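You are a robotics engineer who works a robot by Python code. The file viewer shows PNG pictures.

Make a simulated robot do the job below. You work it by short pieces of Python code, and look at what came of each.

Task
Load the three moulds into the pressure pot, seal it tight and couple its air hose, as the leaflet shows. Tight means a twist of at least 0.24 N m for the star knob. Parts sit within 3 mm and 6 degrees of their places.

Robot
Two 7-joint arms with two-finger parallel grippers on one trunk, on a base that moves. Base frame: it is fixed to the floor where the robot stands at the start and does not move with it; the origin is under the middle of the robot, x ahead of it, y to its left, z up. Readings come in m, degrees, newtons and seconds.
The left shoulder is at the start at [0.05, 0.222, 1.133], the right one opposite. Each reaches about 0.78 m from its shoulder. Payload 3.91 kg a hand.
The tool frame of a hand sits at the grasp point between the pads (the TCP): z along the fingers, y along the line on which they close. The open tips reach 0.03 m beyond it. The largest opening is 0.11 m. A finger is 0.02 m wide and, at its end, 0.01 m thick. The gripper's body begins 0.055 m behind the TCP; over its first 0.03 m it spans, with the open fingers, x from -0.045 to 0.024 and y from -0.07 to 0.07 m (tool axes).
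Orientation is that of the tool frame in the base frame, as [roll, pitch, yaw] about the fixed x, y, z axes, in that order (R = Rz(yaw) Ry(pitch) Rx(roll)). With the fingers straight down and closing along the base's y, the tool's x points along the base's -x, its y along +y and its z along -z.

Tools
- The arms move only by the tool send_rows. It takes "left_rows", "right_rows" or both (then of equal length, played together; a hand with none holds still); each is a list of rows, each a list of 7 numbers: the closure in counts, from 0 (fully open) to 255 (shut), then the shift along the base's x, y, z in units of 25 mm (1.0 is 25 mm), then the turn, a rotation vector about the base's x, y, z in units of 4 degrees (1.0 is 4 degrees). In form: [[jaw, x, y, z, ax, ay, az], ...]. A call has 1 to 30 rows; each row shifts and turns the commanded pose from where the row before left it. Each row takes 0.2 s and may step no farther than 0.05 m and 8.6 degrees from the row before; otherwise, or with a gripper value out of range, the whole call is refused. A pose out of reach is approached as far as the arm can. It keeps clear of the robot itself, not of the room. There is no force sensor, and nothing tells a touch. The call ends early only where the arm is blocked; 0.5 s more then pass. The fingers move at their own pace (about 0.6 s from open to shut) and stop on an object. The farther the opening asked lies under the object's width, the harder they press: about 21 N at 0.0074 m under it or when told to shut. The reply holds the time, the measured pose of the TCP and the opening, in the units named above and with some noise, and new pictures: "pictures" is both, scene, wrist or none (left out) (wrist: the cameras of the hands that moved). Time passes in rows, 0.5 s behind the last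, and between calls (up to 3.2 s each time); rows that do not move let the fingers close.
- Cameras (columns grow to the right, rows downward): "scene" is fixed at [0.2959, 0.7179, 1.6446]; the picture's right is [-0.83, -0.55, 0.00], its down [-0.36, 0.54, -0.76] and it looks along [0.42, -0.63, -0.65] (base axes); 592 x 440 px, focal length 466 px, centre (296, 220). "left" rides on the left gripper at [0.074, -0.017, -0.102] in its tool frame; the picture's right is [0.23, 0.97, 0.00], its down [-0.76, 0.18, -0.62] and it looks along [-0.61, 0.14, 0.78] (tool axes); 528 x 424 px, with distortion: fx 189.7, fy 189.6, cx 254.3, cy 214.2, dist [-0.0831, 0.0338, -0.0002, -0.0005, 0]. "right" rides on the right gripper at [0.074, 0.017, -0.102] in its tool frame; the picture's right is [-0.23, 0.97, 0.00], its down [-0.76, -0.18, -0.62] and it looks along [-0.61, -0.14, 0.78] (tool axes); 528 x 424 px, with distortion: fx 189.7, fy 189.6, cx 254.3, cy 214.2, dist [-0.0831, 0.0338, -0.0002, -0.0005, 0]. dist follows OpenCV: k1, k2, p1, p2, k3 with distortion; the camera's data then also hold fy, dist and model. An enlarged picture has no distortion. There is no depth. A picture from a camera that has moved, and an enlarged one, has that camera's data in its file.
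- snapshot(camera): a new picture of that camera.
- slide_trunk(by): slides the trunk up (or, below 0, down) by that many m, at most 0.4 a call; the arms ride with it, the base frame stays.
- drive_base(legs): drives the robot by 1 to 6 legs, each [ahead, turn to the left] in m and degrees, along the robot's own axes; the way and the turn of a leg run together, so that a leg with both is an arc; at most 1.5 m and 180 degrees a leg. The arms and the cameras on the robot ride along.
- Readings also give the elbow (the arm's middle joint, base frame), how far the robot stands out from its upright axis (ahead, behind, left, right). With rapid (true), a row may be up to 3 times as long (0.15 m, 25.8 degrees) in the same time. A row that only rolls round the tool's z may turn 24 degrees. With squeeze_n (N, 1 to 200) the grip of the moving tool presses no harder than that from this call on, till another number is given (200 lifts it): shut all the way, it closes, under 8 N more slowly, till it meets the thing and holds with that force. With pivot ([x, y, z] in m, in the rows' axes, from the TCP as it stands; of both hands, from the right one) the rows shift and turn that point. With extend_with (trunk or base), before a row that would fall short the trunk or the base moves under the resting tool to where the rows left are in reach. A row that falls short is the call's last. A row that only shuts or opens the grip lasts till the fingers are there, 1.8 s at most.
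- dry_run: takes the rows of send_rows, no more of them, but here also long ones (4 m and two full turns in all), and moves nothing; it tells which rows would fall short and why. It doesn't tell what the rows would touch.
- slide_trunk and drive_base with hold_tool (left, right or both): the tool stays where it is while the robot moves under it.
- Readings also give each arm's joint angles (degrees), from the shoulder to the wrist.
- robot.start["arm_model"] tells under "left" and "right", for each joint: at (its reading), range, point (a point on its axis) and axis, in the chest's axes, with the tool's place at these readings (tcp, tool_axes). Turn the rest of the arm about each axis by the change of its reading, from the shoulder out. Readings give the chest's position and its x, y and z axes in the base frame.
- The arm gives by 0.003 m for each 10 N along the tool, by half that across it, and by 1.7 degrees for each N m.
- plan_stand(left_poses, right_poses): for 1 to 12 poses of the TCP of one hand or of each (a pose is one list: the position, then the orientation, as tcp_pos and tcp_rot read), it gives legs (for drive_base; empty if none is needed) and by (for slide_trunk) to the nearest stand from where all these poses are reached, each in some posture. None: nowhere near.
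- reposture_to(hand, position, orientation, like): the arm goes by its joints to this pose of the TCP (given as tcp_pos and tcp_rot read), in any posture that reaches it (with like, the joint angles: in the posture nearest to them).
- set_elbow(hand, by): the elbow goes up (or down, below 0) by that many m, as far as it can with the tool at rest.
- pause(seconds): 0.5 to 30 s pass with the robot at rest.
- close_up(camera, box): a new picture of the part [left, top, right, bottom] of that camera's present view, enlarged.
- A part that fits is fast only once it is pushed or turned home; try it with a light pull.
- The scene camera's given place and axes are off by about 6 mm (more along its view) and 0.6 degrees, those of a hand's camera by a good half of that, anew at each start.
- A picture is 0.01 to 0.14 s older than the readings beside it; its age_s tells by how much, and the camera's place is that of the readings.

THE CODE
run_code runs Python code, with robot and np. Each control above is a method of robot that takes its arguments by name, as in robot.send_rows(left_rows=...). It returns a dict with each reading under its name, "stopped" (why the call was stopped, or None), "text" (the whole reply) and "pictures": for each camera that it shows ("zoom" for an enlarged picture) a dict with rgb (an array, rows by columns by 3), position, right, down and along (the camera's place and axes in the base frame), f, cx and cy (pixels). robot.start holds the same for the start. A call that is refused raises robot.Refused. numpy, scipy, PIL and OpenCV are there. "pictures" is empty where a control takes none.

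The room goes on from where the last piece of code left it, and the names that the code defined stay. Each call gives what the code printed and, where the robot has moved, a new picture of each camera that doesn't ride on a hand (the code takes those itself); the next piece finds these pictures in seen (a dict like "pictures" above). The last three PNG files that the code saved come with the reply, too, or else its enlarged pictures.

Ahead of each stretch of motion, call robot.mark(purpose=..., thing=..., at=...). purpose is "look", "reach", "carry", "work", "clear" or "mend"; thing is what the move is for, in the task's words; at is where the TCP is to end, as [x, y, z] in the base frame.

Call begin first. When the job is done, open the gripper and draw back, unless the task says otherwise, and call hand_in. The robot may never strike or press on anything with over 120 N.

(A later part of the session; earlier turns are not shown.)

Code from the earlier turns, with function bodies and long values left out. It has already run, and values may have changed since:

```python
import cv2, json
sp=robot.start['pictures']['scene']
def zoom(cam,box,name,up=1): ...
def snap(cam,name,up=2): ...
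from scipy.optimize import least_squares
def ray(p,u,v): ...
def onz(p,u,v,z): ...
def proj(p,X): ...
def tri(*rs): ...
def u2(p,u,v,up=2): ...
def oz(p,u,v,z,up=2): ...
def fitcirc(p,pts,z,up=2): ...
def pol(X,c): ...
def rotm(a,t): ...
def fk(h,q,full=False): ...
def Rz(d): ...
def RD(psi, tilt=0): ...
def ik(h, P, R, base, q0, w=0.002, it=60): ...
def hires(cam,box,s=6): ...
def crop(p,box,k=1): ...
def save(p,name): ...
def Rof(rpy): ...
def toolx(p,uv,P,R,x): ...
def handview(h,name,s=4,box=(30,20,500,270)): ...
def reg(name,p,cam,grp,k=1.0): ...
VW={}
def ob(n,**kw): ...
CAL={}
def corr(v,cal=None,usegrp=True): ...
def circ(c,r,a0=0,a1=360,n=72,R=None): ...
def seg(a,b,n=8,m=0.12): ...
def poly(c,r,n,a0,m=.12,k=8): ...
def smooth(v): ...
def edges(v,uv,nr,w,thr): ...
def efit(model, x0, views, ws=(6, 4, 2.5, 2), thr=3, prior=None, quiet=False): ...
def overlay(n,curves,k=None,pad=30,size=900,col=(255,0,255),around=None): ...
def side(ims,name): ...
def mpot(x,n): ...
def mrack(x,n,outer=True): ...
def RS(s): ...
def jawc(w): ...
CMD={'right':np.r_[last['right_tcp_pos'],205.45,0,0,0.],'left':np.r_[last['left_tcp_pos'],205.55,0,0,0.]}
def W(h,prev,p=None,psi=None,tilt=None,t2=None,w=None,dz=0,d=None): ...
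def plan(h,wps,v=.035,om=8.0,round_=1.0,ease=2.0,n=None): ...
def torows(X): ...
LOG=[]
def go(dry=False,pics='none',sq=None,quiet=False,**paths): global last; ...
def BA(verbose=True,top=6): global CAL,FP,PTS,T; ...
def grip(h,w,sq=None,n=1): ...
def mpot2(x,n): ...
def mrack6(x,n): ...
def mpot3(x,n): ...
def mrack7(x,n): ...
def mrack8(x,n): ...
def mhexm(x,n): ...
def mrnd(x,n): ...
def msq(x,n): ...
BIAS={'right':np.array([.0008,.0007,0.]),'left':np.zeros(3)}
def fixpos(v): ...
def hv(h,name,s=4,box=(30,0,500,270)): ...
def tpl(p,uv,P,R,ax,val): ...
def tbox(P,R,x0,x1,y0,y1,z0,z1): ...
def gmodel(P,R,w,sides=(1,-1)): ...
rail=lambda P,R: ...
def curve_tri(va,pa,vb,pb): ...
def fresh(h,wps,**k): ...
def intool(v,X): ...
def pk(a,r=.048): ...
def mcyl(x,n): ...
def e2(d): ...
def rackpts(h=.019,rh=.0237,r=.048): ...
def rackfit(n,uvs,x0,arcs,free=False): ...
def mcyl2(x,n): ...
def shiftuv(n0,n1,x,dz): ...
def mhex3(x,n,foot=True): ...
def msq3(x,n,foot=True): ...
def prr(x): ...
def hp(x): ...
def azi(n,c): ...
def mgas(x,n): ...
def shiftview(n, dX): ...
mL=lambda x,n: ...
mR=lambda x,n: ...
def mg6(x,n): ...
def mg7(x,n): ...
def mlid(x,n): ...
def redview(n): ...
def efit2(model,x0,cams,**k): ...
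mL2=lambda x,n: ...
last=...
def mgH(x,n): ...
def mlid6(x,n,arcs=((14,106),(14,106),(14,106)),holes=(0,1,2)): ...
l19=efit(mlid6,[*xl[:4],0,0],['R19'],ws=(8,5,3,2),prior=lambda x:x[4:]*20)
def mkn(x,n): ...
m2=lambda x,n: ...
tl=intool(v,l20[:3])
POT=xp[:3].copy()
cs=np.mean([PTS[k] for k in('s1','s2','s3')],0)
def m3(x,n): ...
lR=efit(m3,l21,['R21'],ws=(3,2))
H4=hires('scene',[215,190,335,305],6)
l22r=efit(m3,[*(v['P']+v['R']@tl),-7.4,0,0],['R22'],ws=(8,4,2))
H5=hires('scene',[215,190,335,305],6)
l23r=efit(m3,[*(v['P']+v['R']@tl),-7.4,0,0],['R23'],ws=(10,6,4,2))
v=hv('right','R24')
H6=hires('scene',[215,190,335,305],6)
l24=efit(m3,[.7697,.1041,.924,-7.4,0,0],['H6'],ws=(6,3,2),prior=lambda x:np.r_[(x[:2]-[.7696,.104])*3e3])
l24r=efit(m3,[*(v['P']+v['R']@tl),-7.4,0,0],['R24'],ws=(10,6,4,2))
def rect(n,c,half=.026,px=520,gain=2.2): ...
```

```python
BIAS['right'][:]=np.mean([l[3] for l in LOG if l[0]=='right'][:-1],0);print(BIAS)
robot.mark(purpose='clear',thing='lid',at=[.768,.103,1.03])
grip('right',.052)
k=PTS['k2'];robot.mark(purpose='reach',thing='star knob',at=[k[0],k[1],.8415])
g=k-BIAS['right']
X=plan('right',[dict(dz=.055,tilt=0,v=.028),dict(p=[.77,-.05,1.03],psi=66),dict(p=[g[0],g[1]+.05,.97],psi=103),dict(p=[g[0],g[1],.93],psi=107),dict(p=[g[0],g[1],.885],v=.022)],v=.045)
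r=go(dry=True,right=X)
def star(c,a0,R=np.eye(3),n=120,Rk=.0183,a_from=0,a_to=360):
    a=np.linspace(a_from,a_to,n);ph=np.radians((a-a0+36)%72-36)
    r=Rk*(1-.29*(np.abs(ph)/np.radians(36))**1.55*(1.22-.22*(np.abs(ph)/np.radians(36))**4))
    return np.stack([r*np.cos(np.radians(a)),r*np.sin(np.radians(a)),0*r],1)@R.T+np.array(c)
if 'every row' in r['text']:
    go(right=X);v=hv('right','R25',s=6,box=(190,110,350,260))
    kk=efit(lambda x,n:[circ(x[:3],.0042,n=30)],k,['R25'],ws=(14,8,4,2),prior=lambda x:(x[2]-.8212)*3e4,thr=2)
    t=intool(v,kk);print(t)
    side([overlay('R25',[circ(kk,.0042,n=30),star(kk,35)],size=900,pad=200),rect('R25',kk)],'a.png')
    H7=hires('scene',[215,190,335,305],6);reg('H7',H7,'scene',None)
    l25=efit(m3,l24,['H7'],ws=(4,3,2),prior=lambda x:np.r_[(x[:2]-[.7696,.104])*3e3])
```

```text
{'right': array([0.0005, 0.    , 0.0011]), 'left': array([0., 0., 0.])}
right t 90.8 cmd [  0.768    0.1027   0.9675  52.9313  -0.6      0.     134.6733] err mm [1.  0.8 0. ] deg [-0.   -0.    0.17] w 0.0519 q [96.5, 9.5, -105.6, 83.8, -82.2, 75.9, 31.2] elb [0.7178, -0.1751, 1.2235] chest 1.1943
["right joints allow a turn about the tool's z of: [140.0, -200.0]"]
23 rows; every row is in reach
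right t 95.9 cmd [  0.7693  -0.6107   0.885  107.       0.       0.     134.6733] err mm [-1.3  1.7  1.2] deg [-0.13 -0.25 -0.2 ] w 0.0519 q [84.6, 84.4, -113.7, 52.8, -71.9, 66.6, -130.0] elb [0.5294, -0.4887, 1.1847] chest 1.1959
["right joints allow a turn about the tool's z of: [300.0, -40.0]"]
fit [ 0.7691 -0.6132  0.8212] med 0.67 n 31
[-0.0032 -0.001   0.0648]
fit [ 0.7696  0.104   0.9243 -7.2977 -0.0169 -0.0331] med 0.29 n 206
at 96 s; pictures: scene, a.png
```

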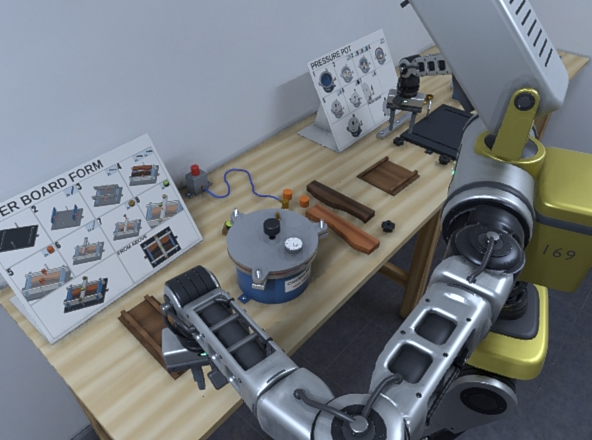

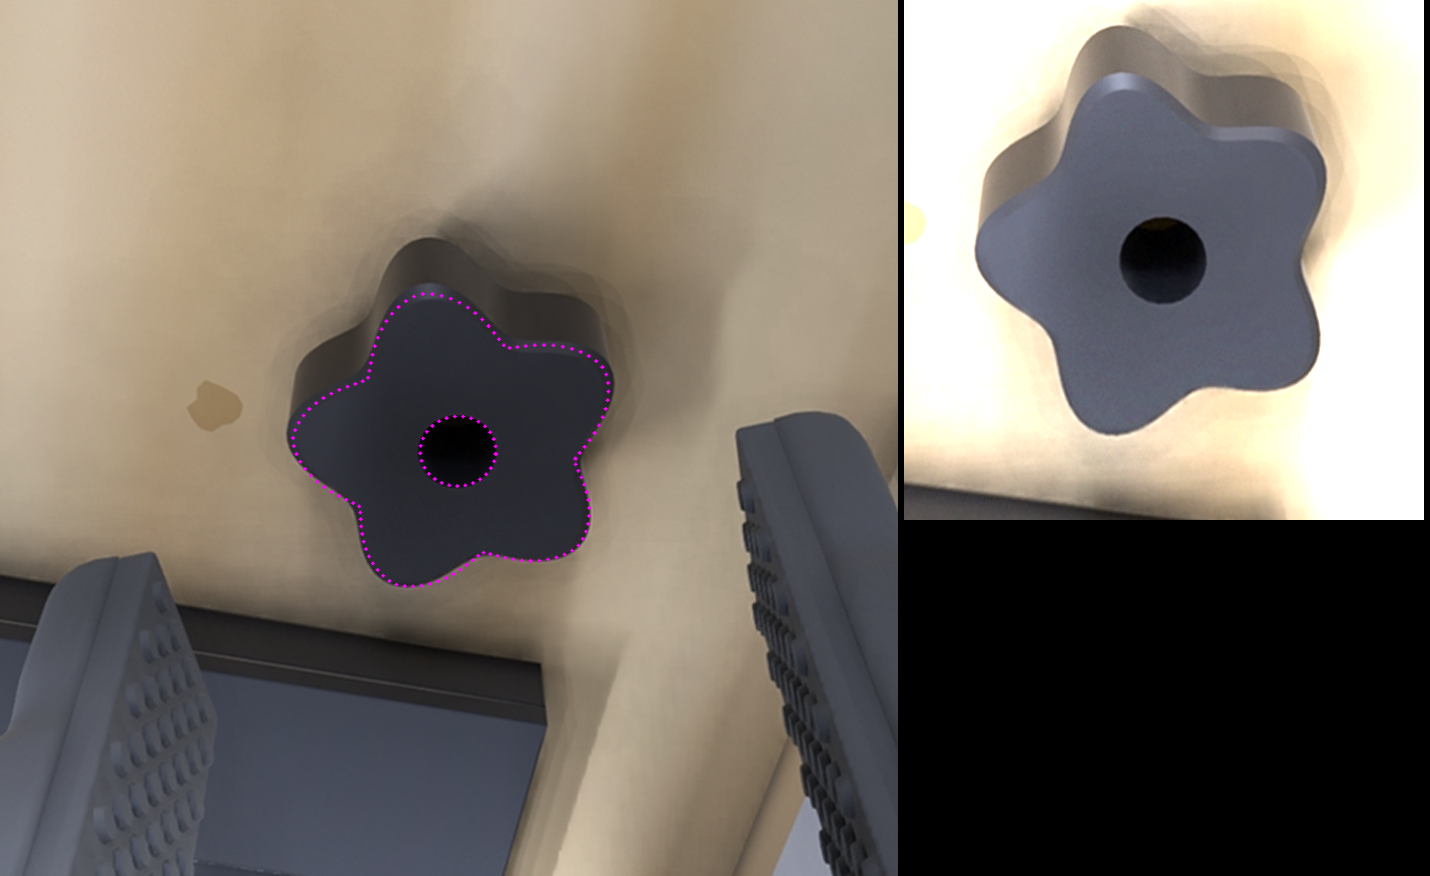

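```python
def starF(c,a0,sh,a_from=0,a_to=360,n=120):
    a=np.linspace(a_from,a_to,n);ph=np.radians(a-a0)*5
    r=sh[0]+sh[1]*np.cos(ph)+sh[2]*np.cos(2*ph)+sh[3]*np.cos(3*ph)
    return np.stack([r*np.cos(np.radians(a)),r*np.sin(np.radians(a)),0*r],1)+np.array(c)
def mk0(x,n):
    a=azi(n,x);c=np.array(x[:3]);return [circ(c,x[8],n=40),starF(c-[0,0,.0008],x[3],x[4:8],a+115,a+245,80)]
x0=efit(mk0,[*kk,104.5,.016,.0026,-.0002,0,.0042],['R25'],ws=(6,4,3,2),prior=lambda x:np.r_[(x[2]-.8212)*3e4,x[6:8]*300],thr=2)
SH=x0[4:8];RH=x0[8]
def mk(x,n,arcs=((115,245),)):
    a=azi(n,x);c=np.array(x[:3]);return [circ(c,RH,n=40)]+[starF(c-[0,0,.0008],x[3],SH,a+p,a+q,int((q-p)/1.6)) for p,q in arcs]
t=intool(v,x0[:3]);print(t);d=v['R']@t
side([overlay('R25',mk(x0,'R25')+[starF(x0[:3]-[0,0,.0008],x0[3],SH,n=60)],size=700,pad=60)],'a.png')
go(right=plan('right',[dict(d=[d[0],d[1],-.018],psi=x0[3],w=.048),dict(dz=d[2]+.019+.018)],v=.018,ease=1.5),quiet=True)
grip('right',0.)
v=hv('right','R26',s=6,box=(190,130,330,260))
k26=efit(lambda x,n:mk(x,n,((130,230),)),[*(v['P']+v['R']@[0,0,.019]),x0[3]],['R26'],ws=(12,8,4,2),thr=2);tk=intool(v,k26[:3]);print(tk)
side([overlay('R26',mk(k26,'R26',((130,230),))+[starF(k26[:3]-[0,0,.0008],k26[3],SH,n=60)],size=800,pad=150)],'b.png')
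```

```text
fit [  0.769   -0.6132   0.8212 106.0186   0.0164   0.0025  -0.      -0.
   0.0043] med 0.11 n 123
[-0.0032 -0.0012  0.0648]
["right joints allow a turn about the tool's z of: [310.0, -30.0]"]
right t 98.6 cmd [  0.7694  -0.6142   0.8392 106.0186   0.       0.     255.    ] err mm [-0.9  0.8  0.9] deg [-0.07 -0.12  0.08] w 0.0332 q [73.7, 78.0, -115.2, 44.3, -60.2, 59.9, -135.5] elb [0.5536, -0.4744, 1.1667] chest 1.1959
["right joints allow a turn about the tool's z of: [310.0, -30.0]"]
fit [  0.7692  -0.6137   0.8206 106.1494] med 0.31 n 102
[-0.0003 -0.0001  0.0195]
at 99 s; pictures: scene, a.png, b.png
```

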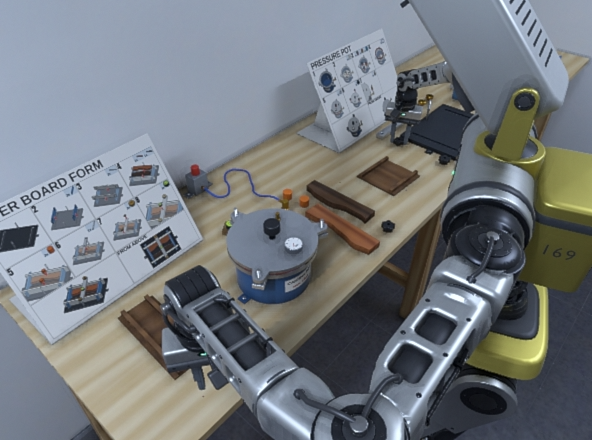

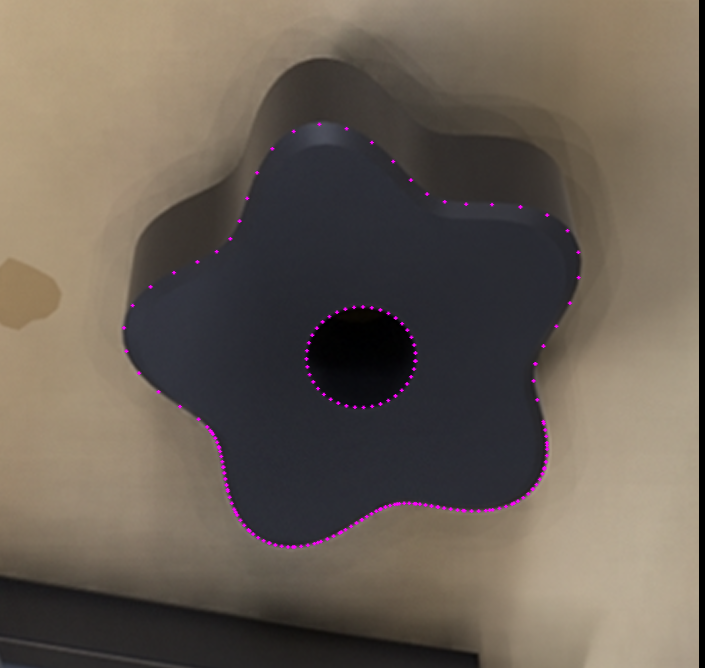

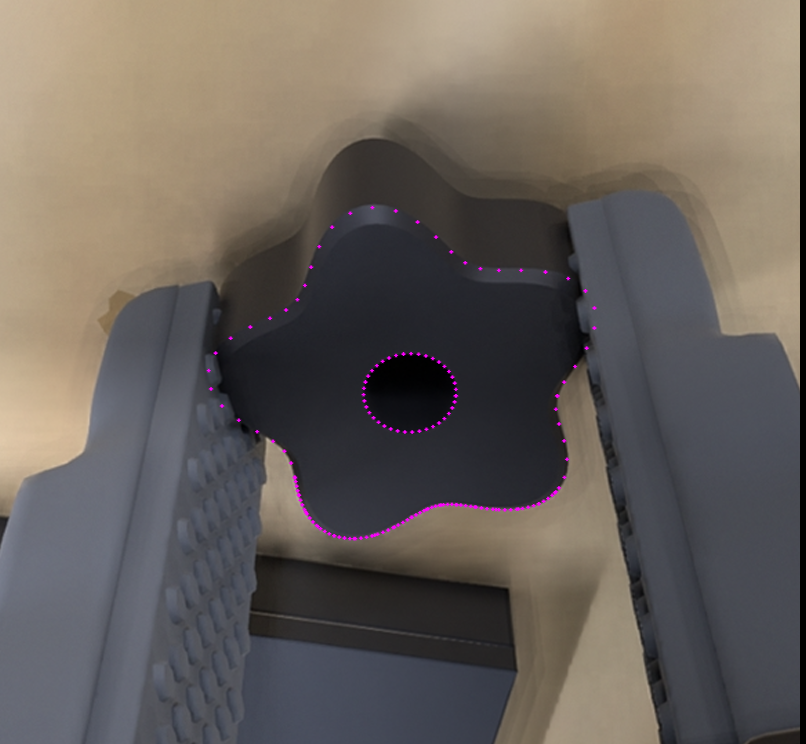

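```python
ST={k:np.r_[POT[:2]*.5+cs[:2]*.5+.119*e2(a)[:2],.944] for k,a in(('s1',-7.37),('s3',112.63),('s2',232.63))}
psi=225;s=ST['s1'];g=s-RD(psi)@tk-BIAS['right']+[0,0,.022+.006];print(g)
robot.mark(purpose='carry',thing='star knob',at=list(g))
X=plan('right',[dict(dz=.06,v=.03),dict(p=[.79,-.42,1.0],psi=140),dict(p=[g[0]-.008,g[1]-.03,1.025],psi=psi-3),dict(p=[g[0],g[1],1.015],psi=psi,v=.03),dict(p=g,v=.012)],v=.045)
r=go(dry=True,right=X)
if 'every row' in r['text']:
    go(right=X);v=hv('right','R27');v6=hv('right','R27z',s=6,box=(190,130,330,260))
    H=hires('scene',[205,175,300,245],6);reg('H8',H,'scene',None)
    save(v,'a.png');save(cv2.resize(H['rgb'],None,fx=2,fy=2,interpolation=cv2.INTER_CUBIC),'b.png')
```

```text
[0.8869 0.0887 0.9905]
23 rows; every row is in reach
right t 103.7 cmd [  0.8869   0.0887   0.9905 225.       0.       0.     255.    ] err mm [-0.3  0.3  1.2] deg [ 0.42 -0.   -0.2 ] w 0.0332 q [90.5, 3.4, -95.9, 49.4, -85.6, 85.6, -167.2] elb [0.7181, -0.1436, 1.1977] chest 1.1984
["right joints allow a turn about the tool's z of: [340.0, 0.0]"]
at 104 s; pictures: scene, a.png, b.png
```

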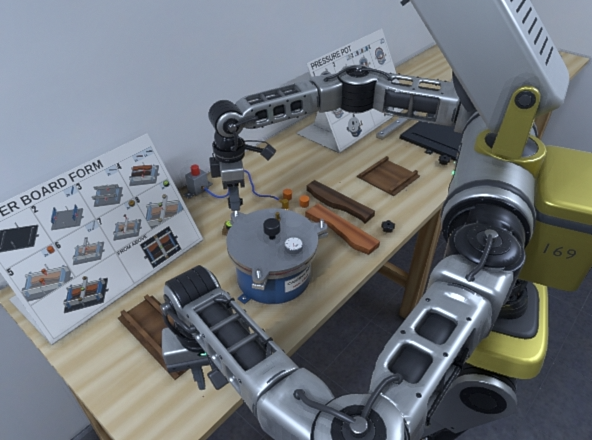

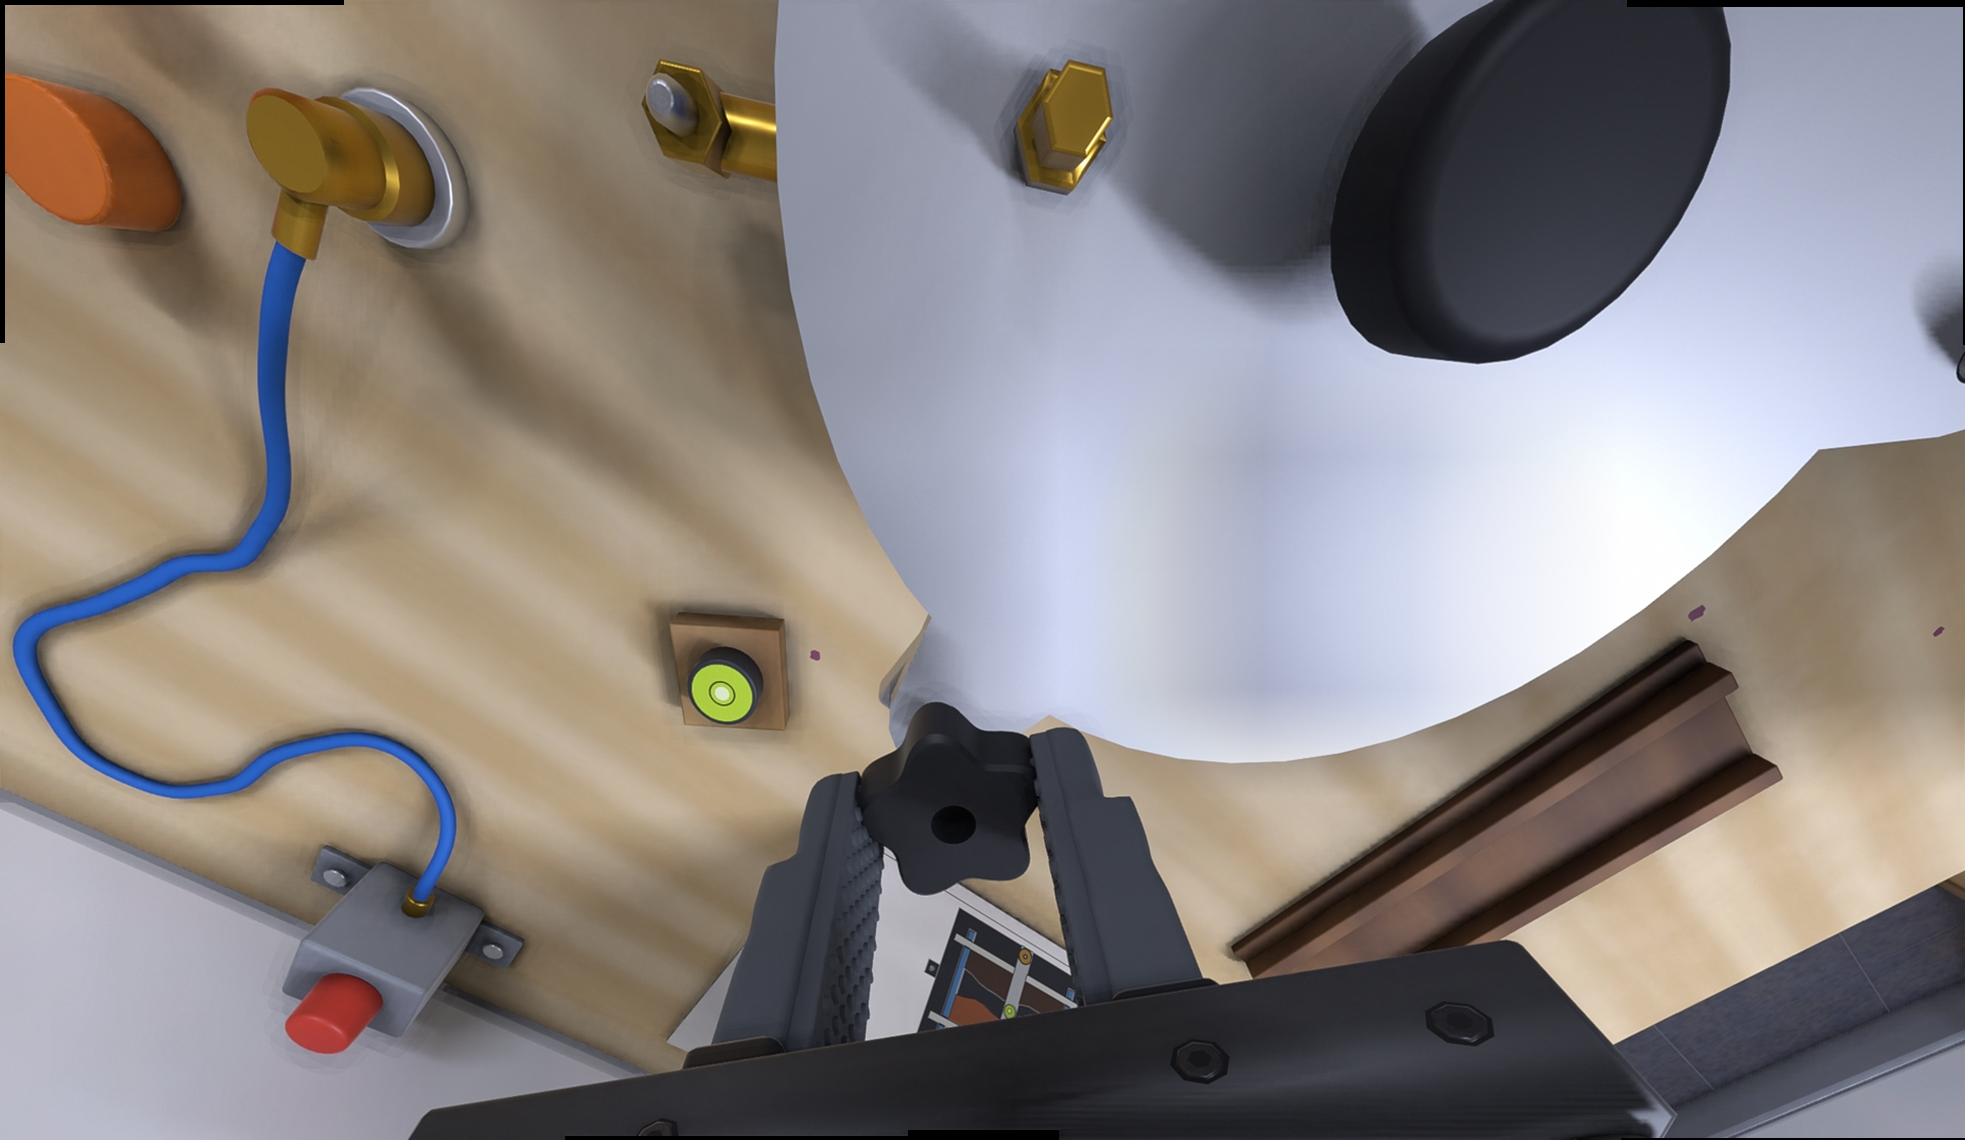

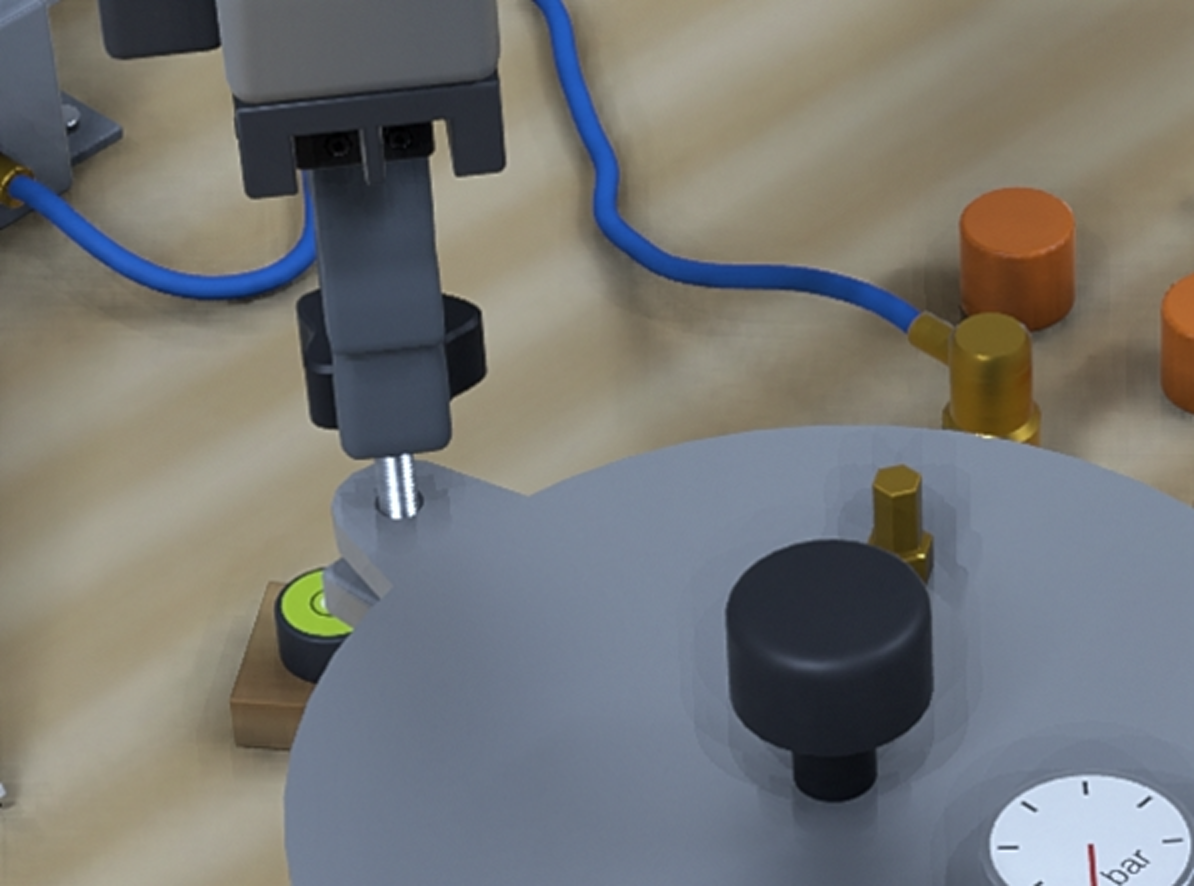

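```python
LID=l25.copy();LID[4:]=0
def lidcorners():
    c=corr(VW['R19']);out=[]
    for uv,k in (((1250,280),0),((1327,429),0),((578,465),1),((576,614),1)):
        out.append(pol(Rz(-(l19[3]+120*k))@(onz(c,*uv,l19[2])-l19[:3]),np.zeros(2)))
    return out
print(lidcorners())
def lidvis(x,n,sel):
    c=np.array(x[:3]);L=[]
    for k in range(3):
        a=x[3]+120*k;L+=[circ(c,.1028,a+13,a+107,n=48)]
        for sg in(1,-1): L+=[seg(c+.1026*e2(a+sg*9.6),c+.1205*e2(a+sg*6.35),n=8,m=.1)]
    return L
def visible(v,P):
    # drop points hidden by the gripper or seen from outside the disc's edge (side wall ambiguity is kept)
    c=corr(v,usegrp=False);o=v['R'].T@(c['position']-v['P']);Q=(P-v['P'])@v['R'];ok=np.ones(len(P),bool)
    w=v['w']/2
    for lo,hi in (([-.06,-.062,-.2],[.026,.062,-.052]),([-.022,-w-.02,-.056],[.022,w+.02,.036])):
        d=Q-o;t0=(np.array(lo)-o)/d;t1=(np.array(hi)-o)/d;a=np.minimum(t0,t1).max(1);b=np.maximum(t0,t1).min(1);ok&=~((a<b)&(a<1)&(b>0))
    uv=proj(c,P);h,wd=v['rgb'].shape[:2];ok&=((P-c['position'])@c['along']>.03)&(uv[:,0]>12)&(uv[:,0]<wd-12)&(uv[:,1]>12)&(uv[:,1]<h-12)
    return ok
def reglid(n,also=(),show=None):
    v=VW[n];CAL.pop(v['grp'],None);M=[visible(v,l) for l in lidvis(LID,n,0)]
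    def mod(x,nn):
        out=[]
        for l,m in zip(lidvis(x,nn,0),M):
            idx=np.where(m)[0]
            for run in np.split(idx,np.where(np.diff(idx)>1)[0]+1):
                if len(run)>=3:out.append(l[run])
        return out
    x=efit(mod,LID[:4],[n],ws=(14,8,4,2),prior=lambda x:np.r_[(x[3]-LID[3])*10,(x[:3]-LID[:3])*300],quiet=show is None)
    for m in (n,)+tuple(also):
        CAL.pop(VW[m]['grp'],None);shiftview(m,x[:3]-LID[:3])
    if show: save(overlay(n,mod(LID,n),size=1400),show)
    return x[:3]-LID[:3]
print(reglid('R27',['R27z'],'a.png')*1e3)
def kfit(n,psi=None,z=.0195):
    v=VW[n];c=corr(v);c0=corr(v,usegrp=False);p=v['P']+v['R']@[0,0,z]+c['position']-c0['position']
    x=efit(lambda x,n:mk(x,n,((130,230),)),[*p,v['cmd'][3] if psi is None else psi],[n],ws=(12,8,4,2),thr=2,quiet=True);return x
k27=kfit('R27z');print(k27,intool(v6,k27[:3]));ax=v6['R'][:,2];print('stud - foot',(ST['s1']-(k27[:3]+ax*.022))*1e3)
save(overlay('H8',[circ(ST['s1']-[0,0,.02],.004,n=12),starF(k27[:3]-[0,0,.0008],k27[3],SH,n=60)],size=600,pad=30),'b.png')
```

```text
[(0.1033, 10.3), (0.1032, -10.2), (0.1028, -10.6), (0.1025, 10.0)]
fit [ 0.7701  0.1035  0.9255 -7.9762] med 0.25 n 81
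[ 0.5537 -0.4383  1.2417]
[  0.8864   0.0896   0.9705 224.8835] [-0.     -0.0002  0.0194]
stud - foot [ 1.2497 -0.961  -4.5197]
at 104 s; pictures: a.png, b.png
```

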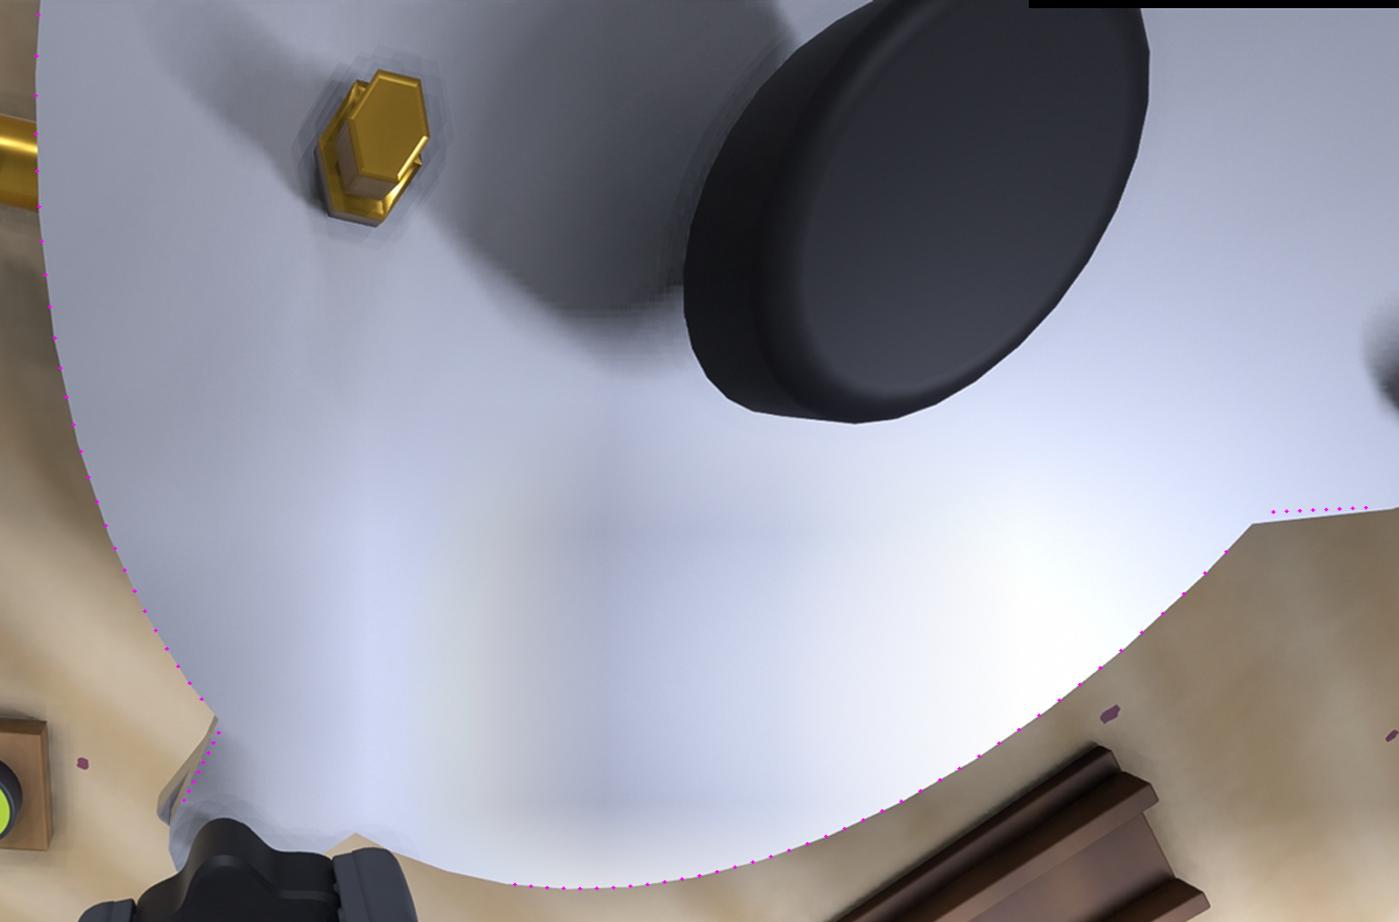

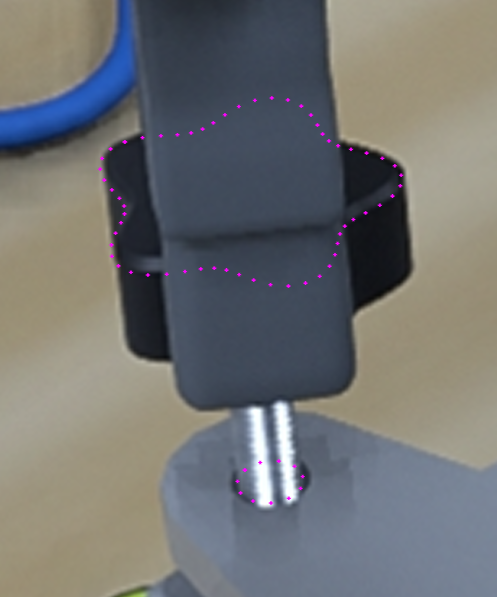

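```python
c=corr(VW['R19'])
for uv,k in (((1300,250),0),((1355,215),0),((1370,375),0),((1412,325),0),((530,463),1),((490,461),1),((530,591),1),((490,569),1)):
    print((Rz(-(l19[3]+120*k))@(onz(c,*uv,l19[2])-l19[:3]))[:2])
def lidvis(x,n,sel):
    c=np.array(x[:3]);L=[]
    for k in range(3):
        a=x[3]+120*k;L+=[circ(c,.1028,a+13,a+107,n=48)]
        for sg in(1,-1): L+=[seg(c+Rz(a)@[.1013,sg*.0183,0],c+Rz(a)@[.121,sg*.0133,0],n=8,m=.1)]
    return L
print(reglid('R27',['R27z'],'a.png')*1e3)
k27=kfit('R27z');print(k27,'stud - foot',(ST['s1']-(k27[:3]+ax*.022))*1e3)
def regpts(n,d,also=()):
    v=VW[n];P=np.array([PTS[k] for k in d]);U=np.array(list(d.values()),float)
    def f(e): return np.r_[(proj(corr(v,{v['cam']:CAL[v['cam']],v['grp']:e}),P)-U).ravel()/1.2,e/np.r_[[.001]*3,[np.radians(.08)]*3]]
    r=least_squares(f,np.zeros(6),x_scale=1e-3,loss='soft_l1');
    for m in (n,)+tuple(also):CAL[VW[m]['grp']]=r.x.copy()
    print(np.round(r.fun[:-6]*1.2,1),r.x[:3]*1e3)
regpts('R27',dict(coup=(287,141),inlet=(661,95),t_speck3=(815,655),level=(722,693),bolt2=(336,877),bolt1=(494,952),t_speck1=(1696,612),t_speck2=(1938,631)),['R27z'])
k27b=kfit('R27z');print(k27b,'stud - foot',(ST['s1']-(k27b[:3]+ax*.022))*1e3)
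```

```text
[0.1117 0.0158]
[0.1225 0.0133]
[ 0.1134 -0.015 ]
[ 0.124  -0.0125]
[ 0.112 -0.016]
[ 0.1211 -0.0136]
[0.1126 0.0151]
[0.1224 0.0124]
fit [ 0.7703  0.1036  0.9254 -7.3853] med 0.22 n 85
[ 0.6572 -0.3384  1.0887]
[  0.8863   0.0895   0.9707 224.8835] stud - foot [ 1.3532 -0.8611 -4.6726]
[ 1.2  1.5  0.5 -1.3 -1.  -0.1 -0.6  0.  -0.8  0.  -0.3  0.7 -0.3  0.1
  0.3 -1. ] [ 0.7562 -0.7835  0.4148]
[  0.8863   0.0896   0.971  224.9445] stud - foot [ 1.3763 -1.0333 -5.0495]
at 104 s; pictures: a.png
```

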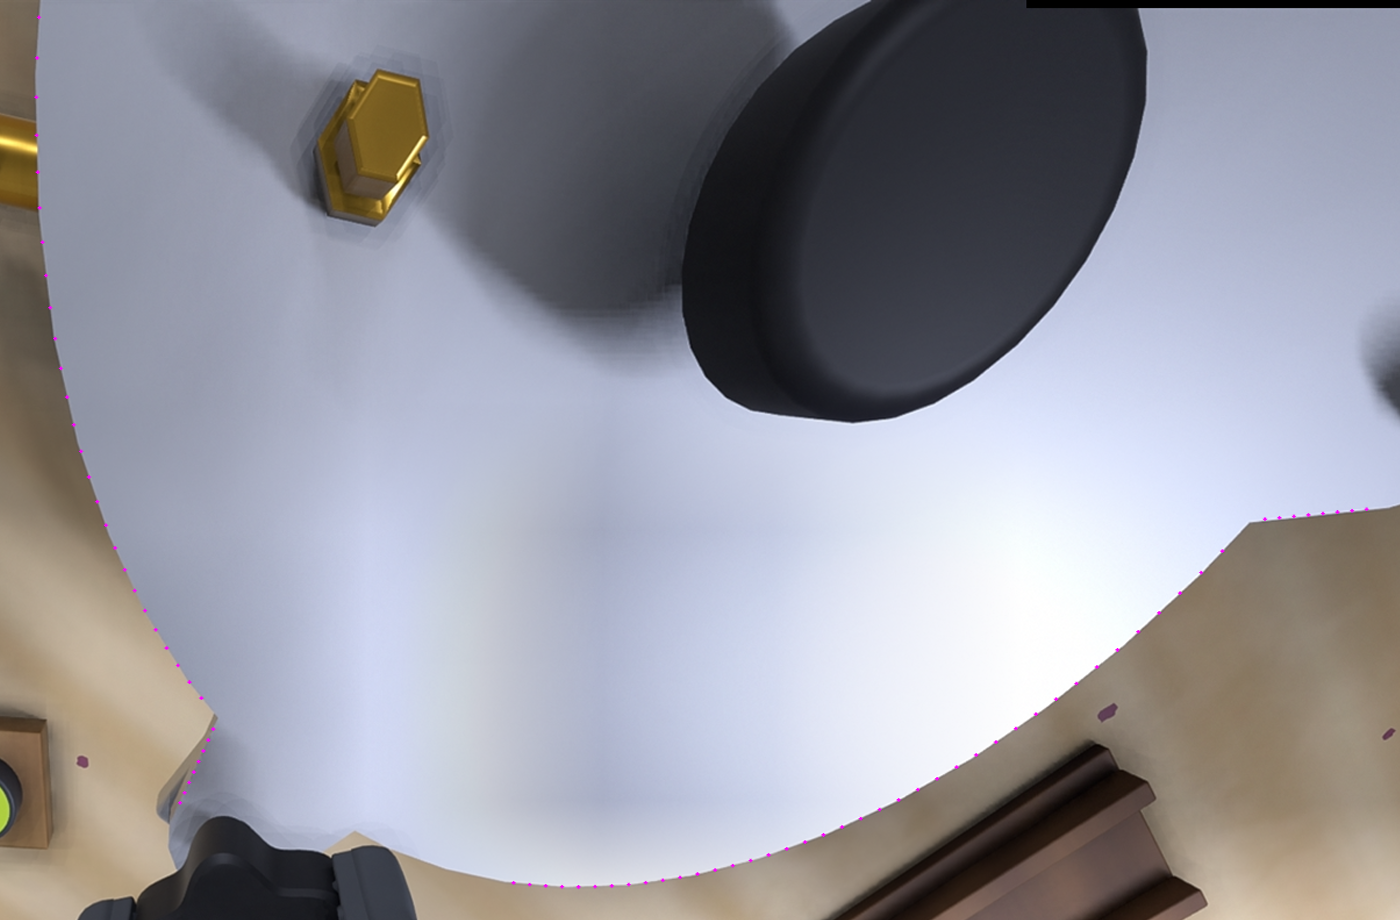

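```python
cnt=[27]
def kcheck(stud,show=None,psi=None,z=.0195):
    cnt[0]+=1;n='R%d'%cnt[0]
    v=hv('right',n);v6=hv('right',n+'z',s=6,box=(190,130,330,260))
    sft=reglid(n,[n+'z']);k=kfit(n+'z',psi,z);t=intool(v6,k[:3])
    tcp=v['P']-sft
    print(n,'knob-stud xy',np.round((k[:2]-ST[stud][:2])*1e3,1),'foot above lid %.1f'%((k[2]-.022-LID[2])*1e3),'yaw %.1f'%k[3],'in tool',np.round(t*1e3,1),'tcp-cmd',np.round((tcp-CMD['right'][:3])*1e3,1))
    if show: save(overlay(n+'z',mk(k,n+'z',((130,230),))+[starF(k[:3]-[0,0,.0008],k[3],SH,n=60)],size=700,pad=150),show)
    return k,t,tcp
go(right=plan('right',[dict(d=[.0014,-.0009,-.002],v=.003),dict(dz=-.006,v=.003)],ease=1,round_=.3))
k,t,tcp=kcheck('s1','a.png')
```

```text
right t 104.9 cmd [  0.8883   0.0878   0.9825 225.       0.       0.     255.    ] err mm [-0.9  1.1  0.5] deg [ 0.42 -0.   -0.2 ] w 0.0332 q [89.8, 3.3, -96.1, 48.9, -85.9, 85.0, -167.6] elb [0.7168, -0.142, 1.1965] chest 1.1983
["right joints allow a turn about the tool's z of: [340.0, 0.0]"]
R28 knob-stud xy [-0.1 -0.1] foot above lid 16.8 yaw 224.9 in tool [-0.1  0.  19.5] tcp-cmd [-0.8  0.7  0.1]
at 105 s; pictures: scene, a.png
```

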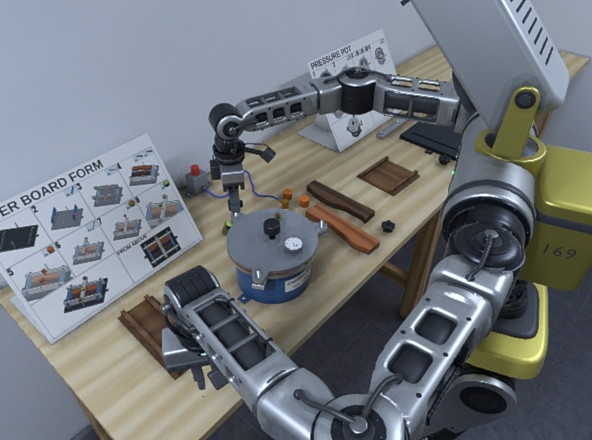

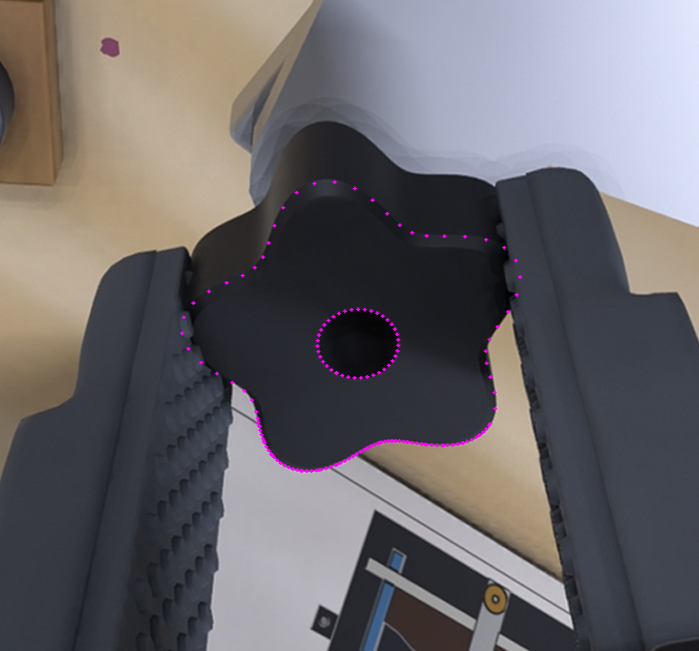

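```python
for i in range(5):
    go(right=plan('right',[dict(dz=-.0035,v=.004)],ease=1),quiet=True)
    k,t,tcp=kcheck('s1','a.png')
    if tcp[2]-CMD['right'][2]>.0009 or t[2]<.0186 or k[2]-.022-LID[2]<.003: break
print(last['right_tcp_pos'],last['right_tcp_rot'],last['right_grip_width'])
zoom('scene',[212,185,272,235],'b.png',1.5);
```

```text
["right joints allow a turn about the tool's z of: [340.0, 0.0]"]
R29 knob-stud xy [ 0. -0.] foot above lid 14.4 yaw 225.0 in tool [-0.  -0.  19.6] tcp-cmd [-0.7  0.8  1.3]
[0.8881, 0.0895, 0.9793] [179.7, 0.3, -135.2] 0.0332
at 106 s; pictures: scene, a.png, b.png
```

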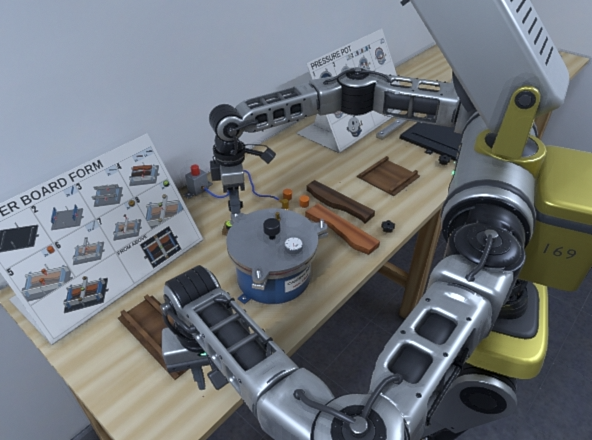

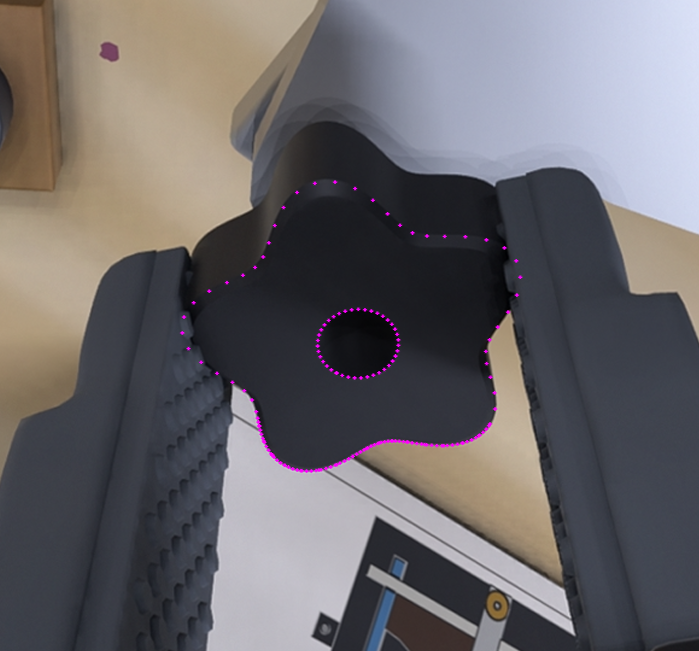

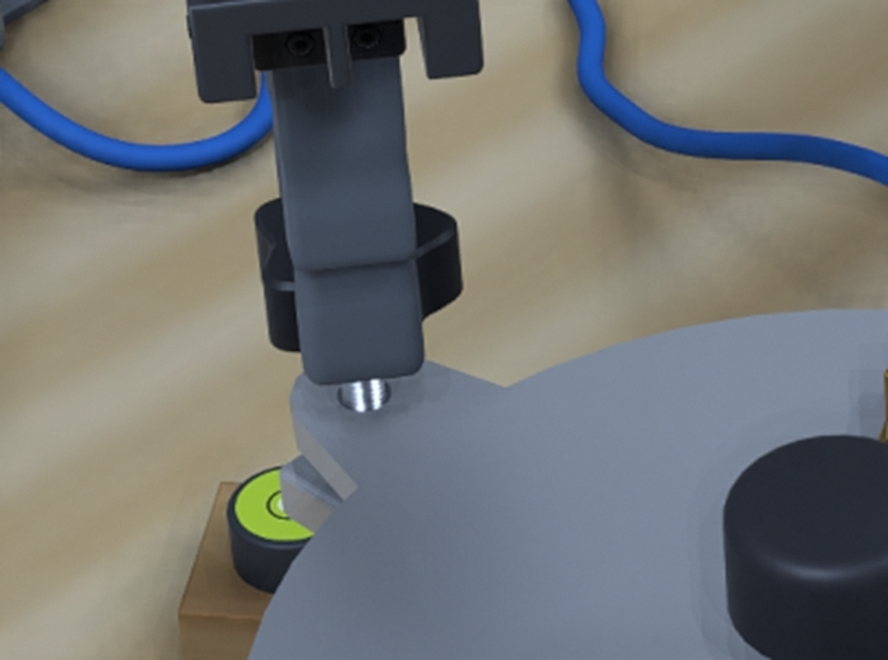

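```python
go(right=plan('right',[dict(dz=-.002,v=.004)],ease=1),quiet=True)
k,t,tcp=kcheck('s1')
print(last['right_tcp_pos'],last['right_tcp_rot'],last['right_grip_width'],last['right_joint angles'])
```

```text
["right joints allow a turn about the tool's z of: [340.0, 0.0]"]
R30 knob-stud xy [ 0.2 -0.3] foot above lid 11.8 yaw 224.9 in tool [-0.  -0.1 19.5] tcp-cmd [-0.6  0.6  0.7]
[0.8881, 0.0872, 0.9781] [179.7, 0.3, -135.2] 0.0332 [89.3, 3.3, -96.3, 48.8, -86.1, 84.5, -167.7]
at 106 s; pictures: scene, 698_zoom.png, 699_zoom.png, 700_zoom.png
```

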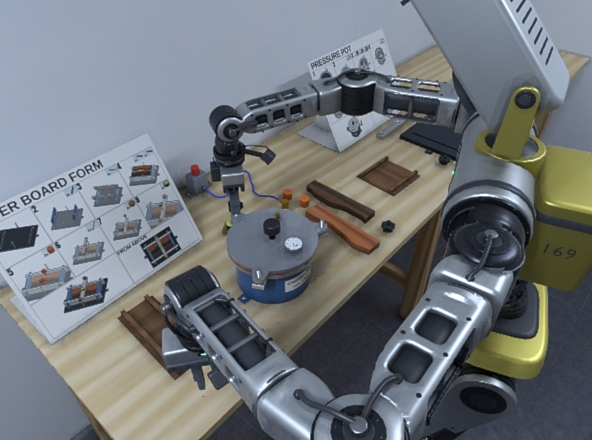

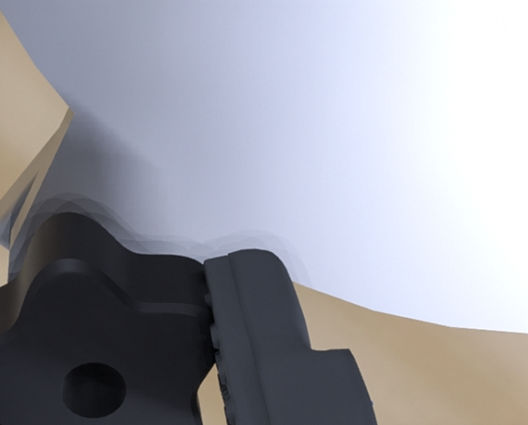

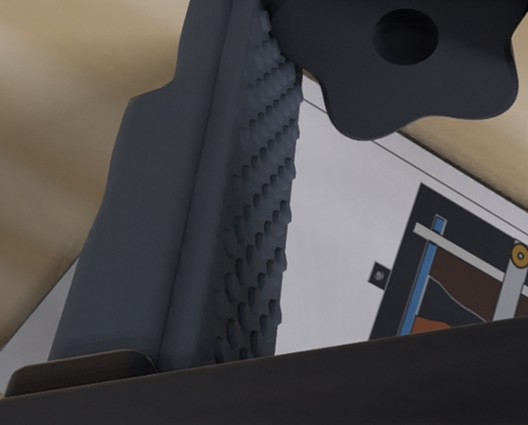

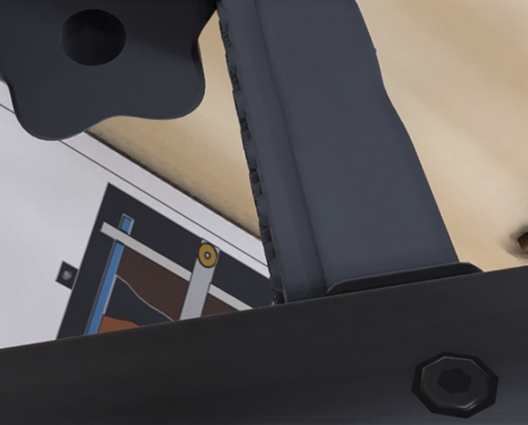

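```python
for i in range(4):
    h=k[2]-.022-LID[2]
    go(right=plan('right',[dict(dz=-min(.004,h+.001),v=.004)],ease=1),quiet=True)
    k,t,tcp=kcheck('s1','a.png')
    if tcp[2]-CMD['right'][2]>.0019 or t[2]<.0186 or k[2]-.022-LID[2]<.001: break
print(last['right_tcp_pos'],last['right_tcp_rot'],last['right_grip_width'])
zoom('scene',[212,185,272,235],'b.png',1.5);
```

```text
["right joints allow a turn about the tool's z of: [340.0, 0.0]"]
R31 knob-stud xy [ 0.4 -0.3] foot above lid 7.5 yaw 224.8 in tool [-0.  -0.2 19.6] tcp-cmd [-0.4  0.8  0.5]
["right joints allow a turn about the tool's z of: [340.0, 0.0]"]
R32 knob-stud xy [0.5 0.5] foot above lid 4.9 yaw 225.0 in tool [-0.1  0.2 19.8] tcp-cmd [-0.1  1.2  2. ]
[0.888, 0.0891, 0.9704] [179.8, 0.4, -135.2] 0.0332
at 108 s; pictures: scene, a.png, b.png
```

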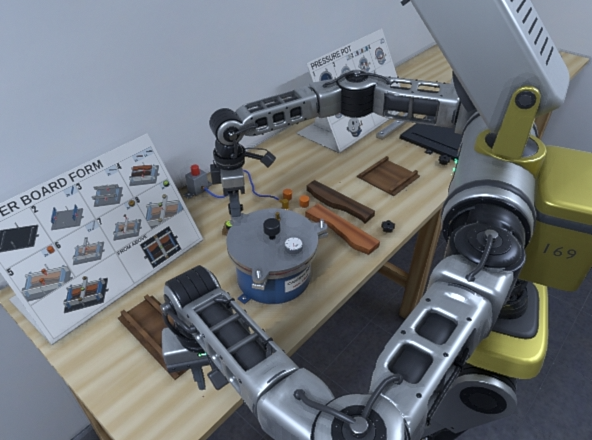

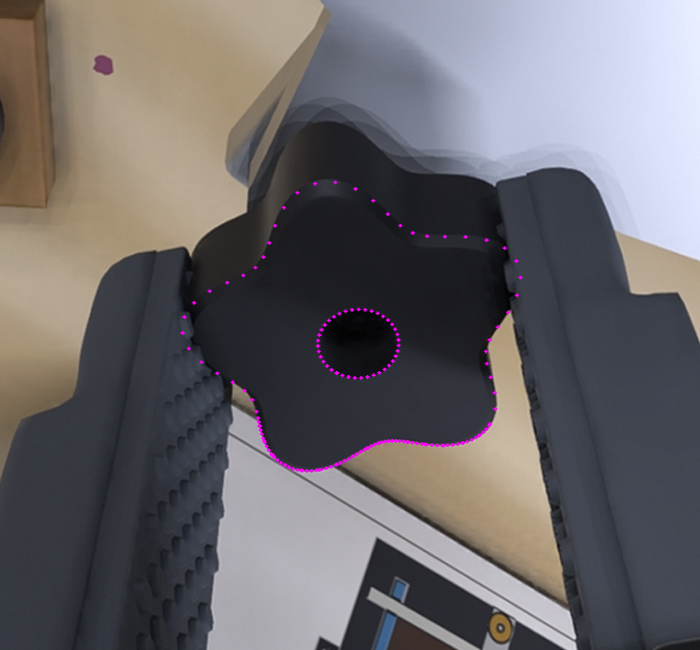

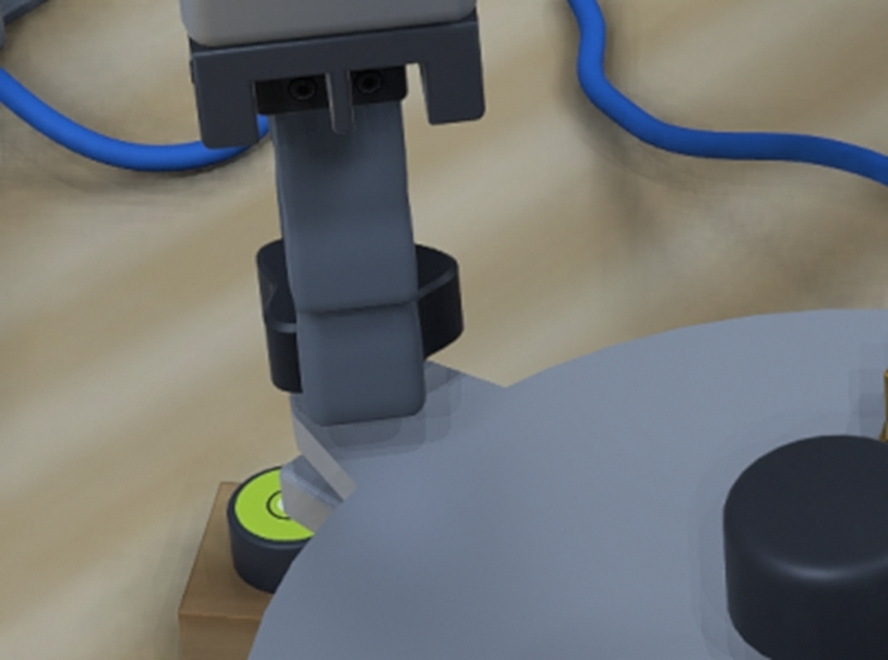

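```python
def sgrab(P,half=(30,22)):
    u,v_=proj(corr(VW['H0s']),P)[0];S=corr(dict(sp,cam='scene',grp=None));u,v_=proj(S,P)[0]
    p=robot.close_up(camera='scene',box=[int(u-half[0]),int(v_-half[1]),int(u+half[0]),int(v_+half[1])])['pictures']['zoom'];p=dict(p,cam='scene',grp=None);return corr(p)
def strack(a,b,P,r=45):
    u,v_=proj(a,P)[0].astype(int);g=lambda p:cv2.cvtColor(p['rgb'],cv2.COLOR_RGB2GRAY).astype(np.float32)
    tpl_=g(a)[v_-r:v_+r,u-r:u+r];m=cv2.matchTemplate(g(b),tpl_,cv2.TM_CCOEFF_NORMED);_,mx,_,(x,y)=cv2.minMaxLoc(m)
    sub=lambda a_,b_,c_:.5*(a_-c_)/(a_-2*b_+c_)
    du=x+sub(*m[y,x-1:x+2])+r-u+a['cx']-b['cx'];dv=y+sub(*m[y-1:y+2,x])+r-v_+a['cy']-b['cy']
    e=(proj(a,P+[0,0,.001])-proj(a,P))[0];return np.array([du,dv])@e/(e@e),mx
Pt=CMD['right'][:3]+RS(CMD['right'])@[0,.03,0]
a=sgrab(Pt)
go(right=plan('right',[dict(dz=-.0015,v=.004)],ease=1),quiet=True)
b=sgrab(Pt);print('moved mm',strack(a,b,Pt))
k,t,tcp=kcheck('s1','a.png')
```

```text
["right joints allow a turn about the tool's z of: [340.0, 0.0]"]
moved mm (np.float64(-0.004902000056458015), 0.9937568306922913)
R33 knob-stud xy [0.5 0.5] foot above lid 4.9 yaw 225.0 in tool [-0.1  0.2 19.8] tcp-cmd [-0.2  1.1  3.6]
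at 109 s; pictures: scene, a.png
```

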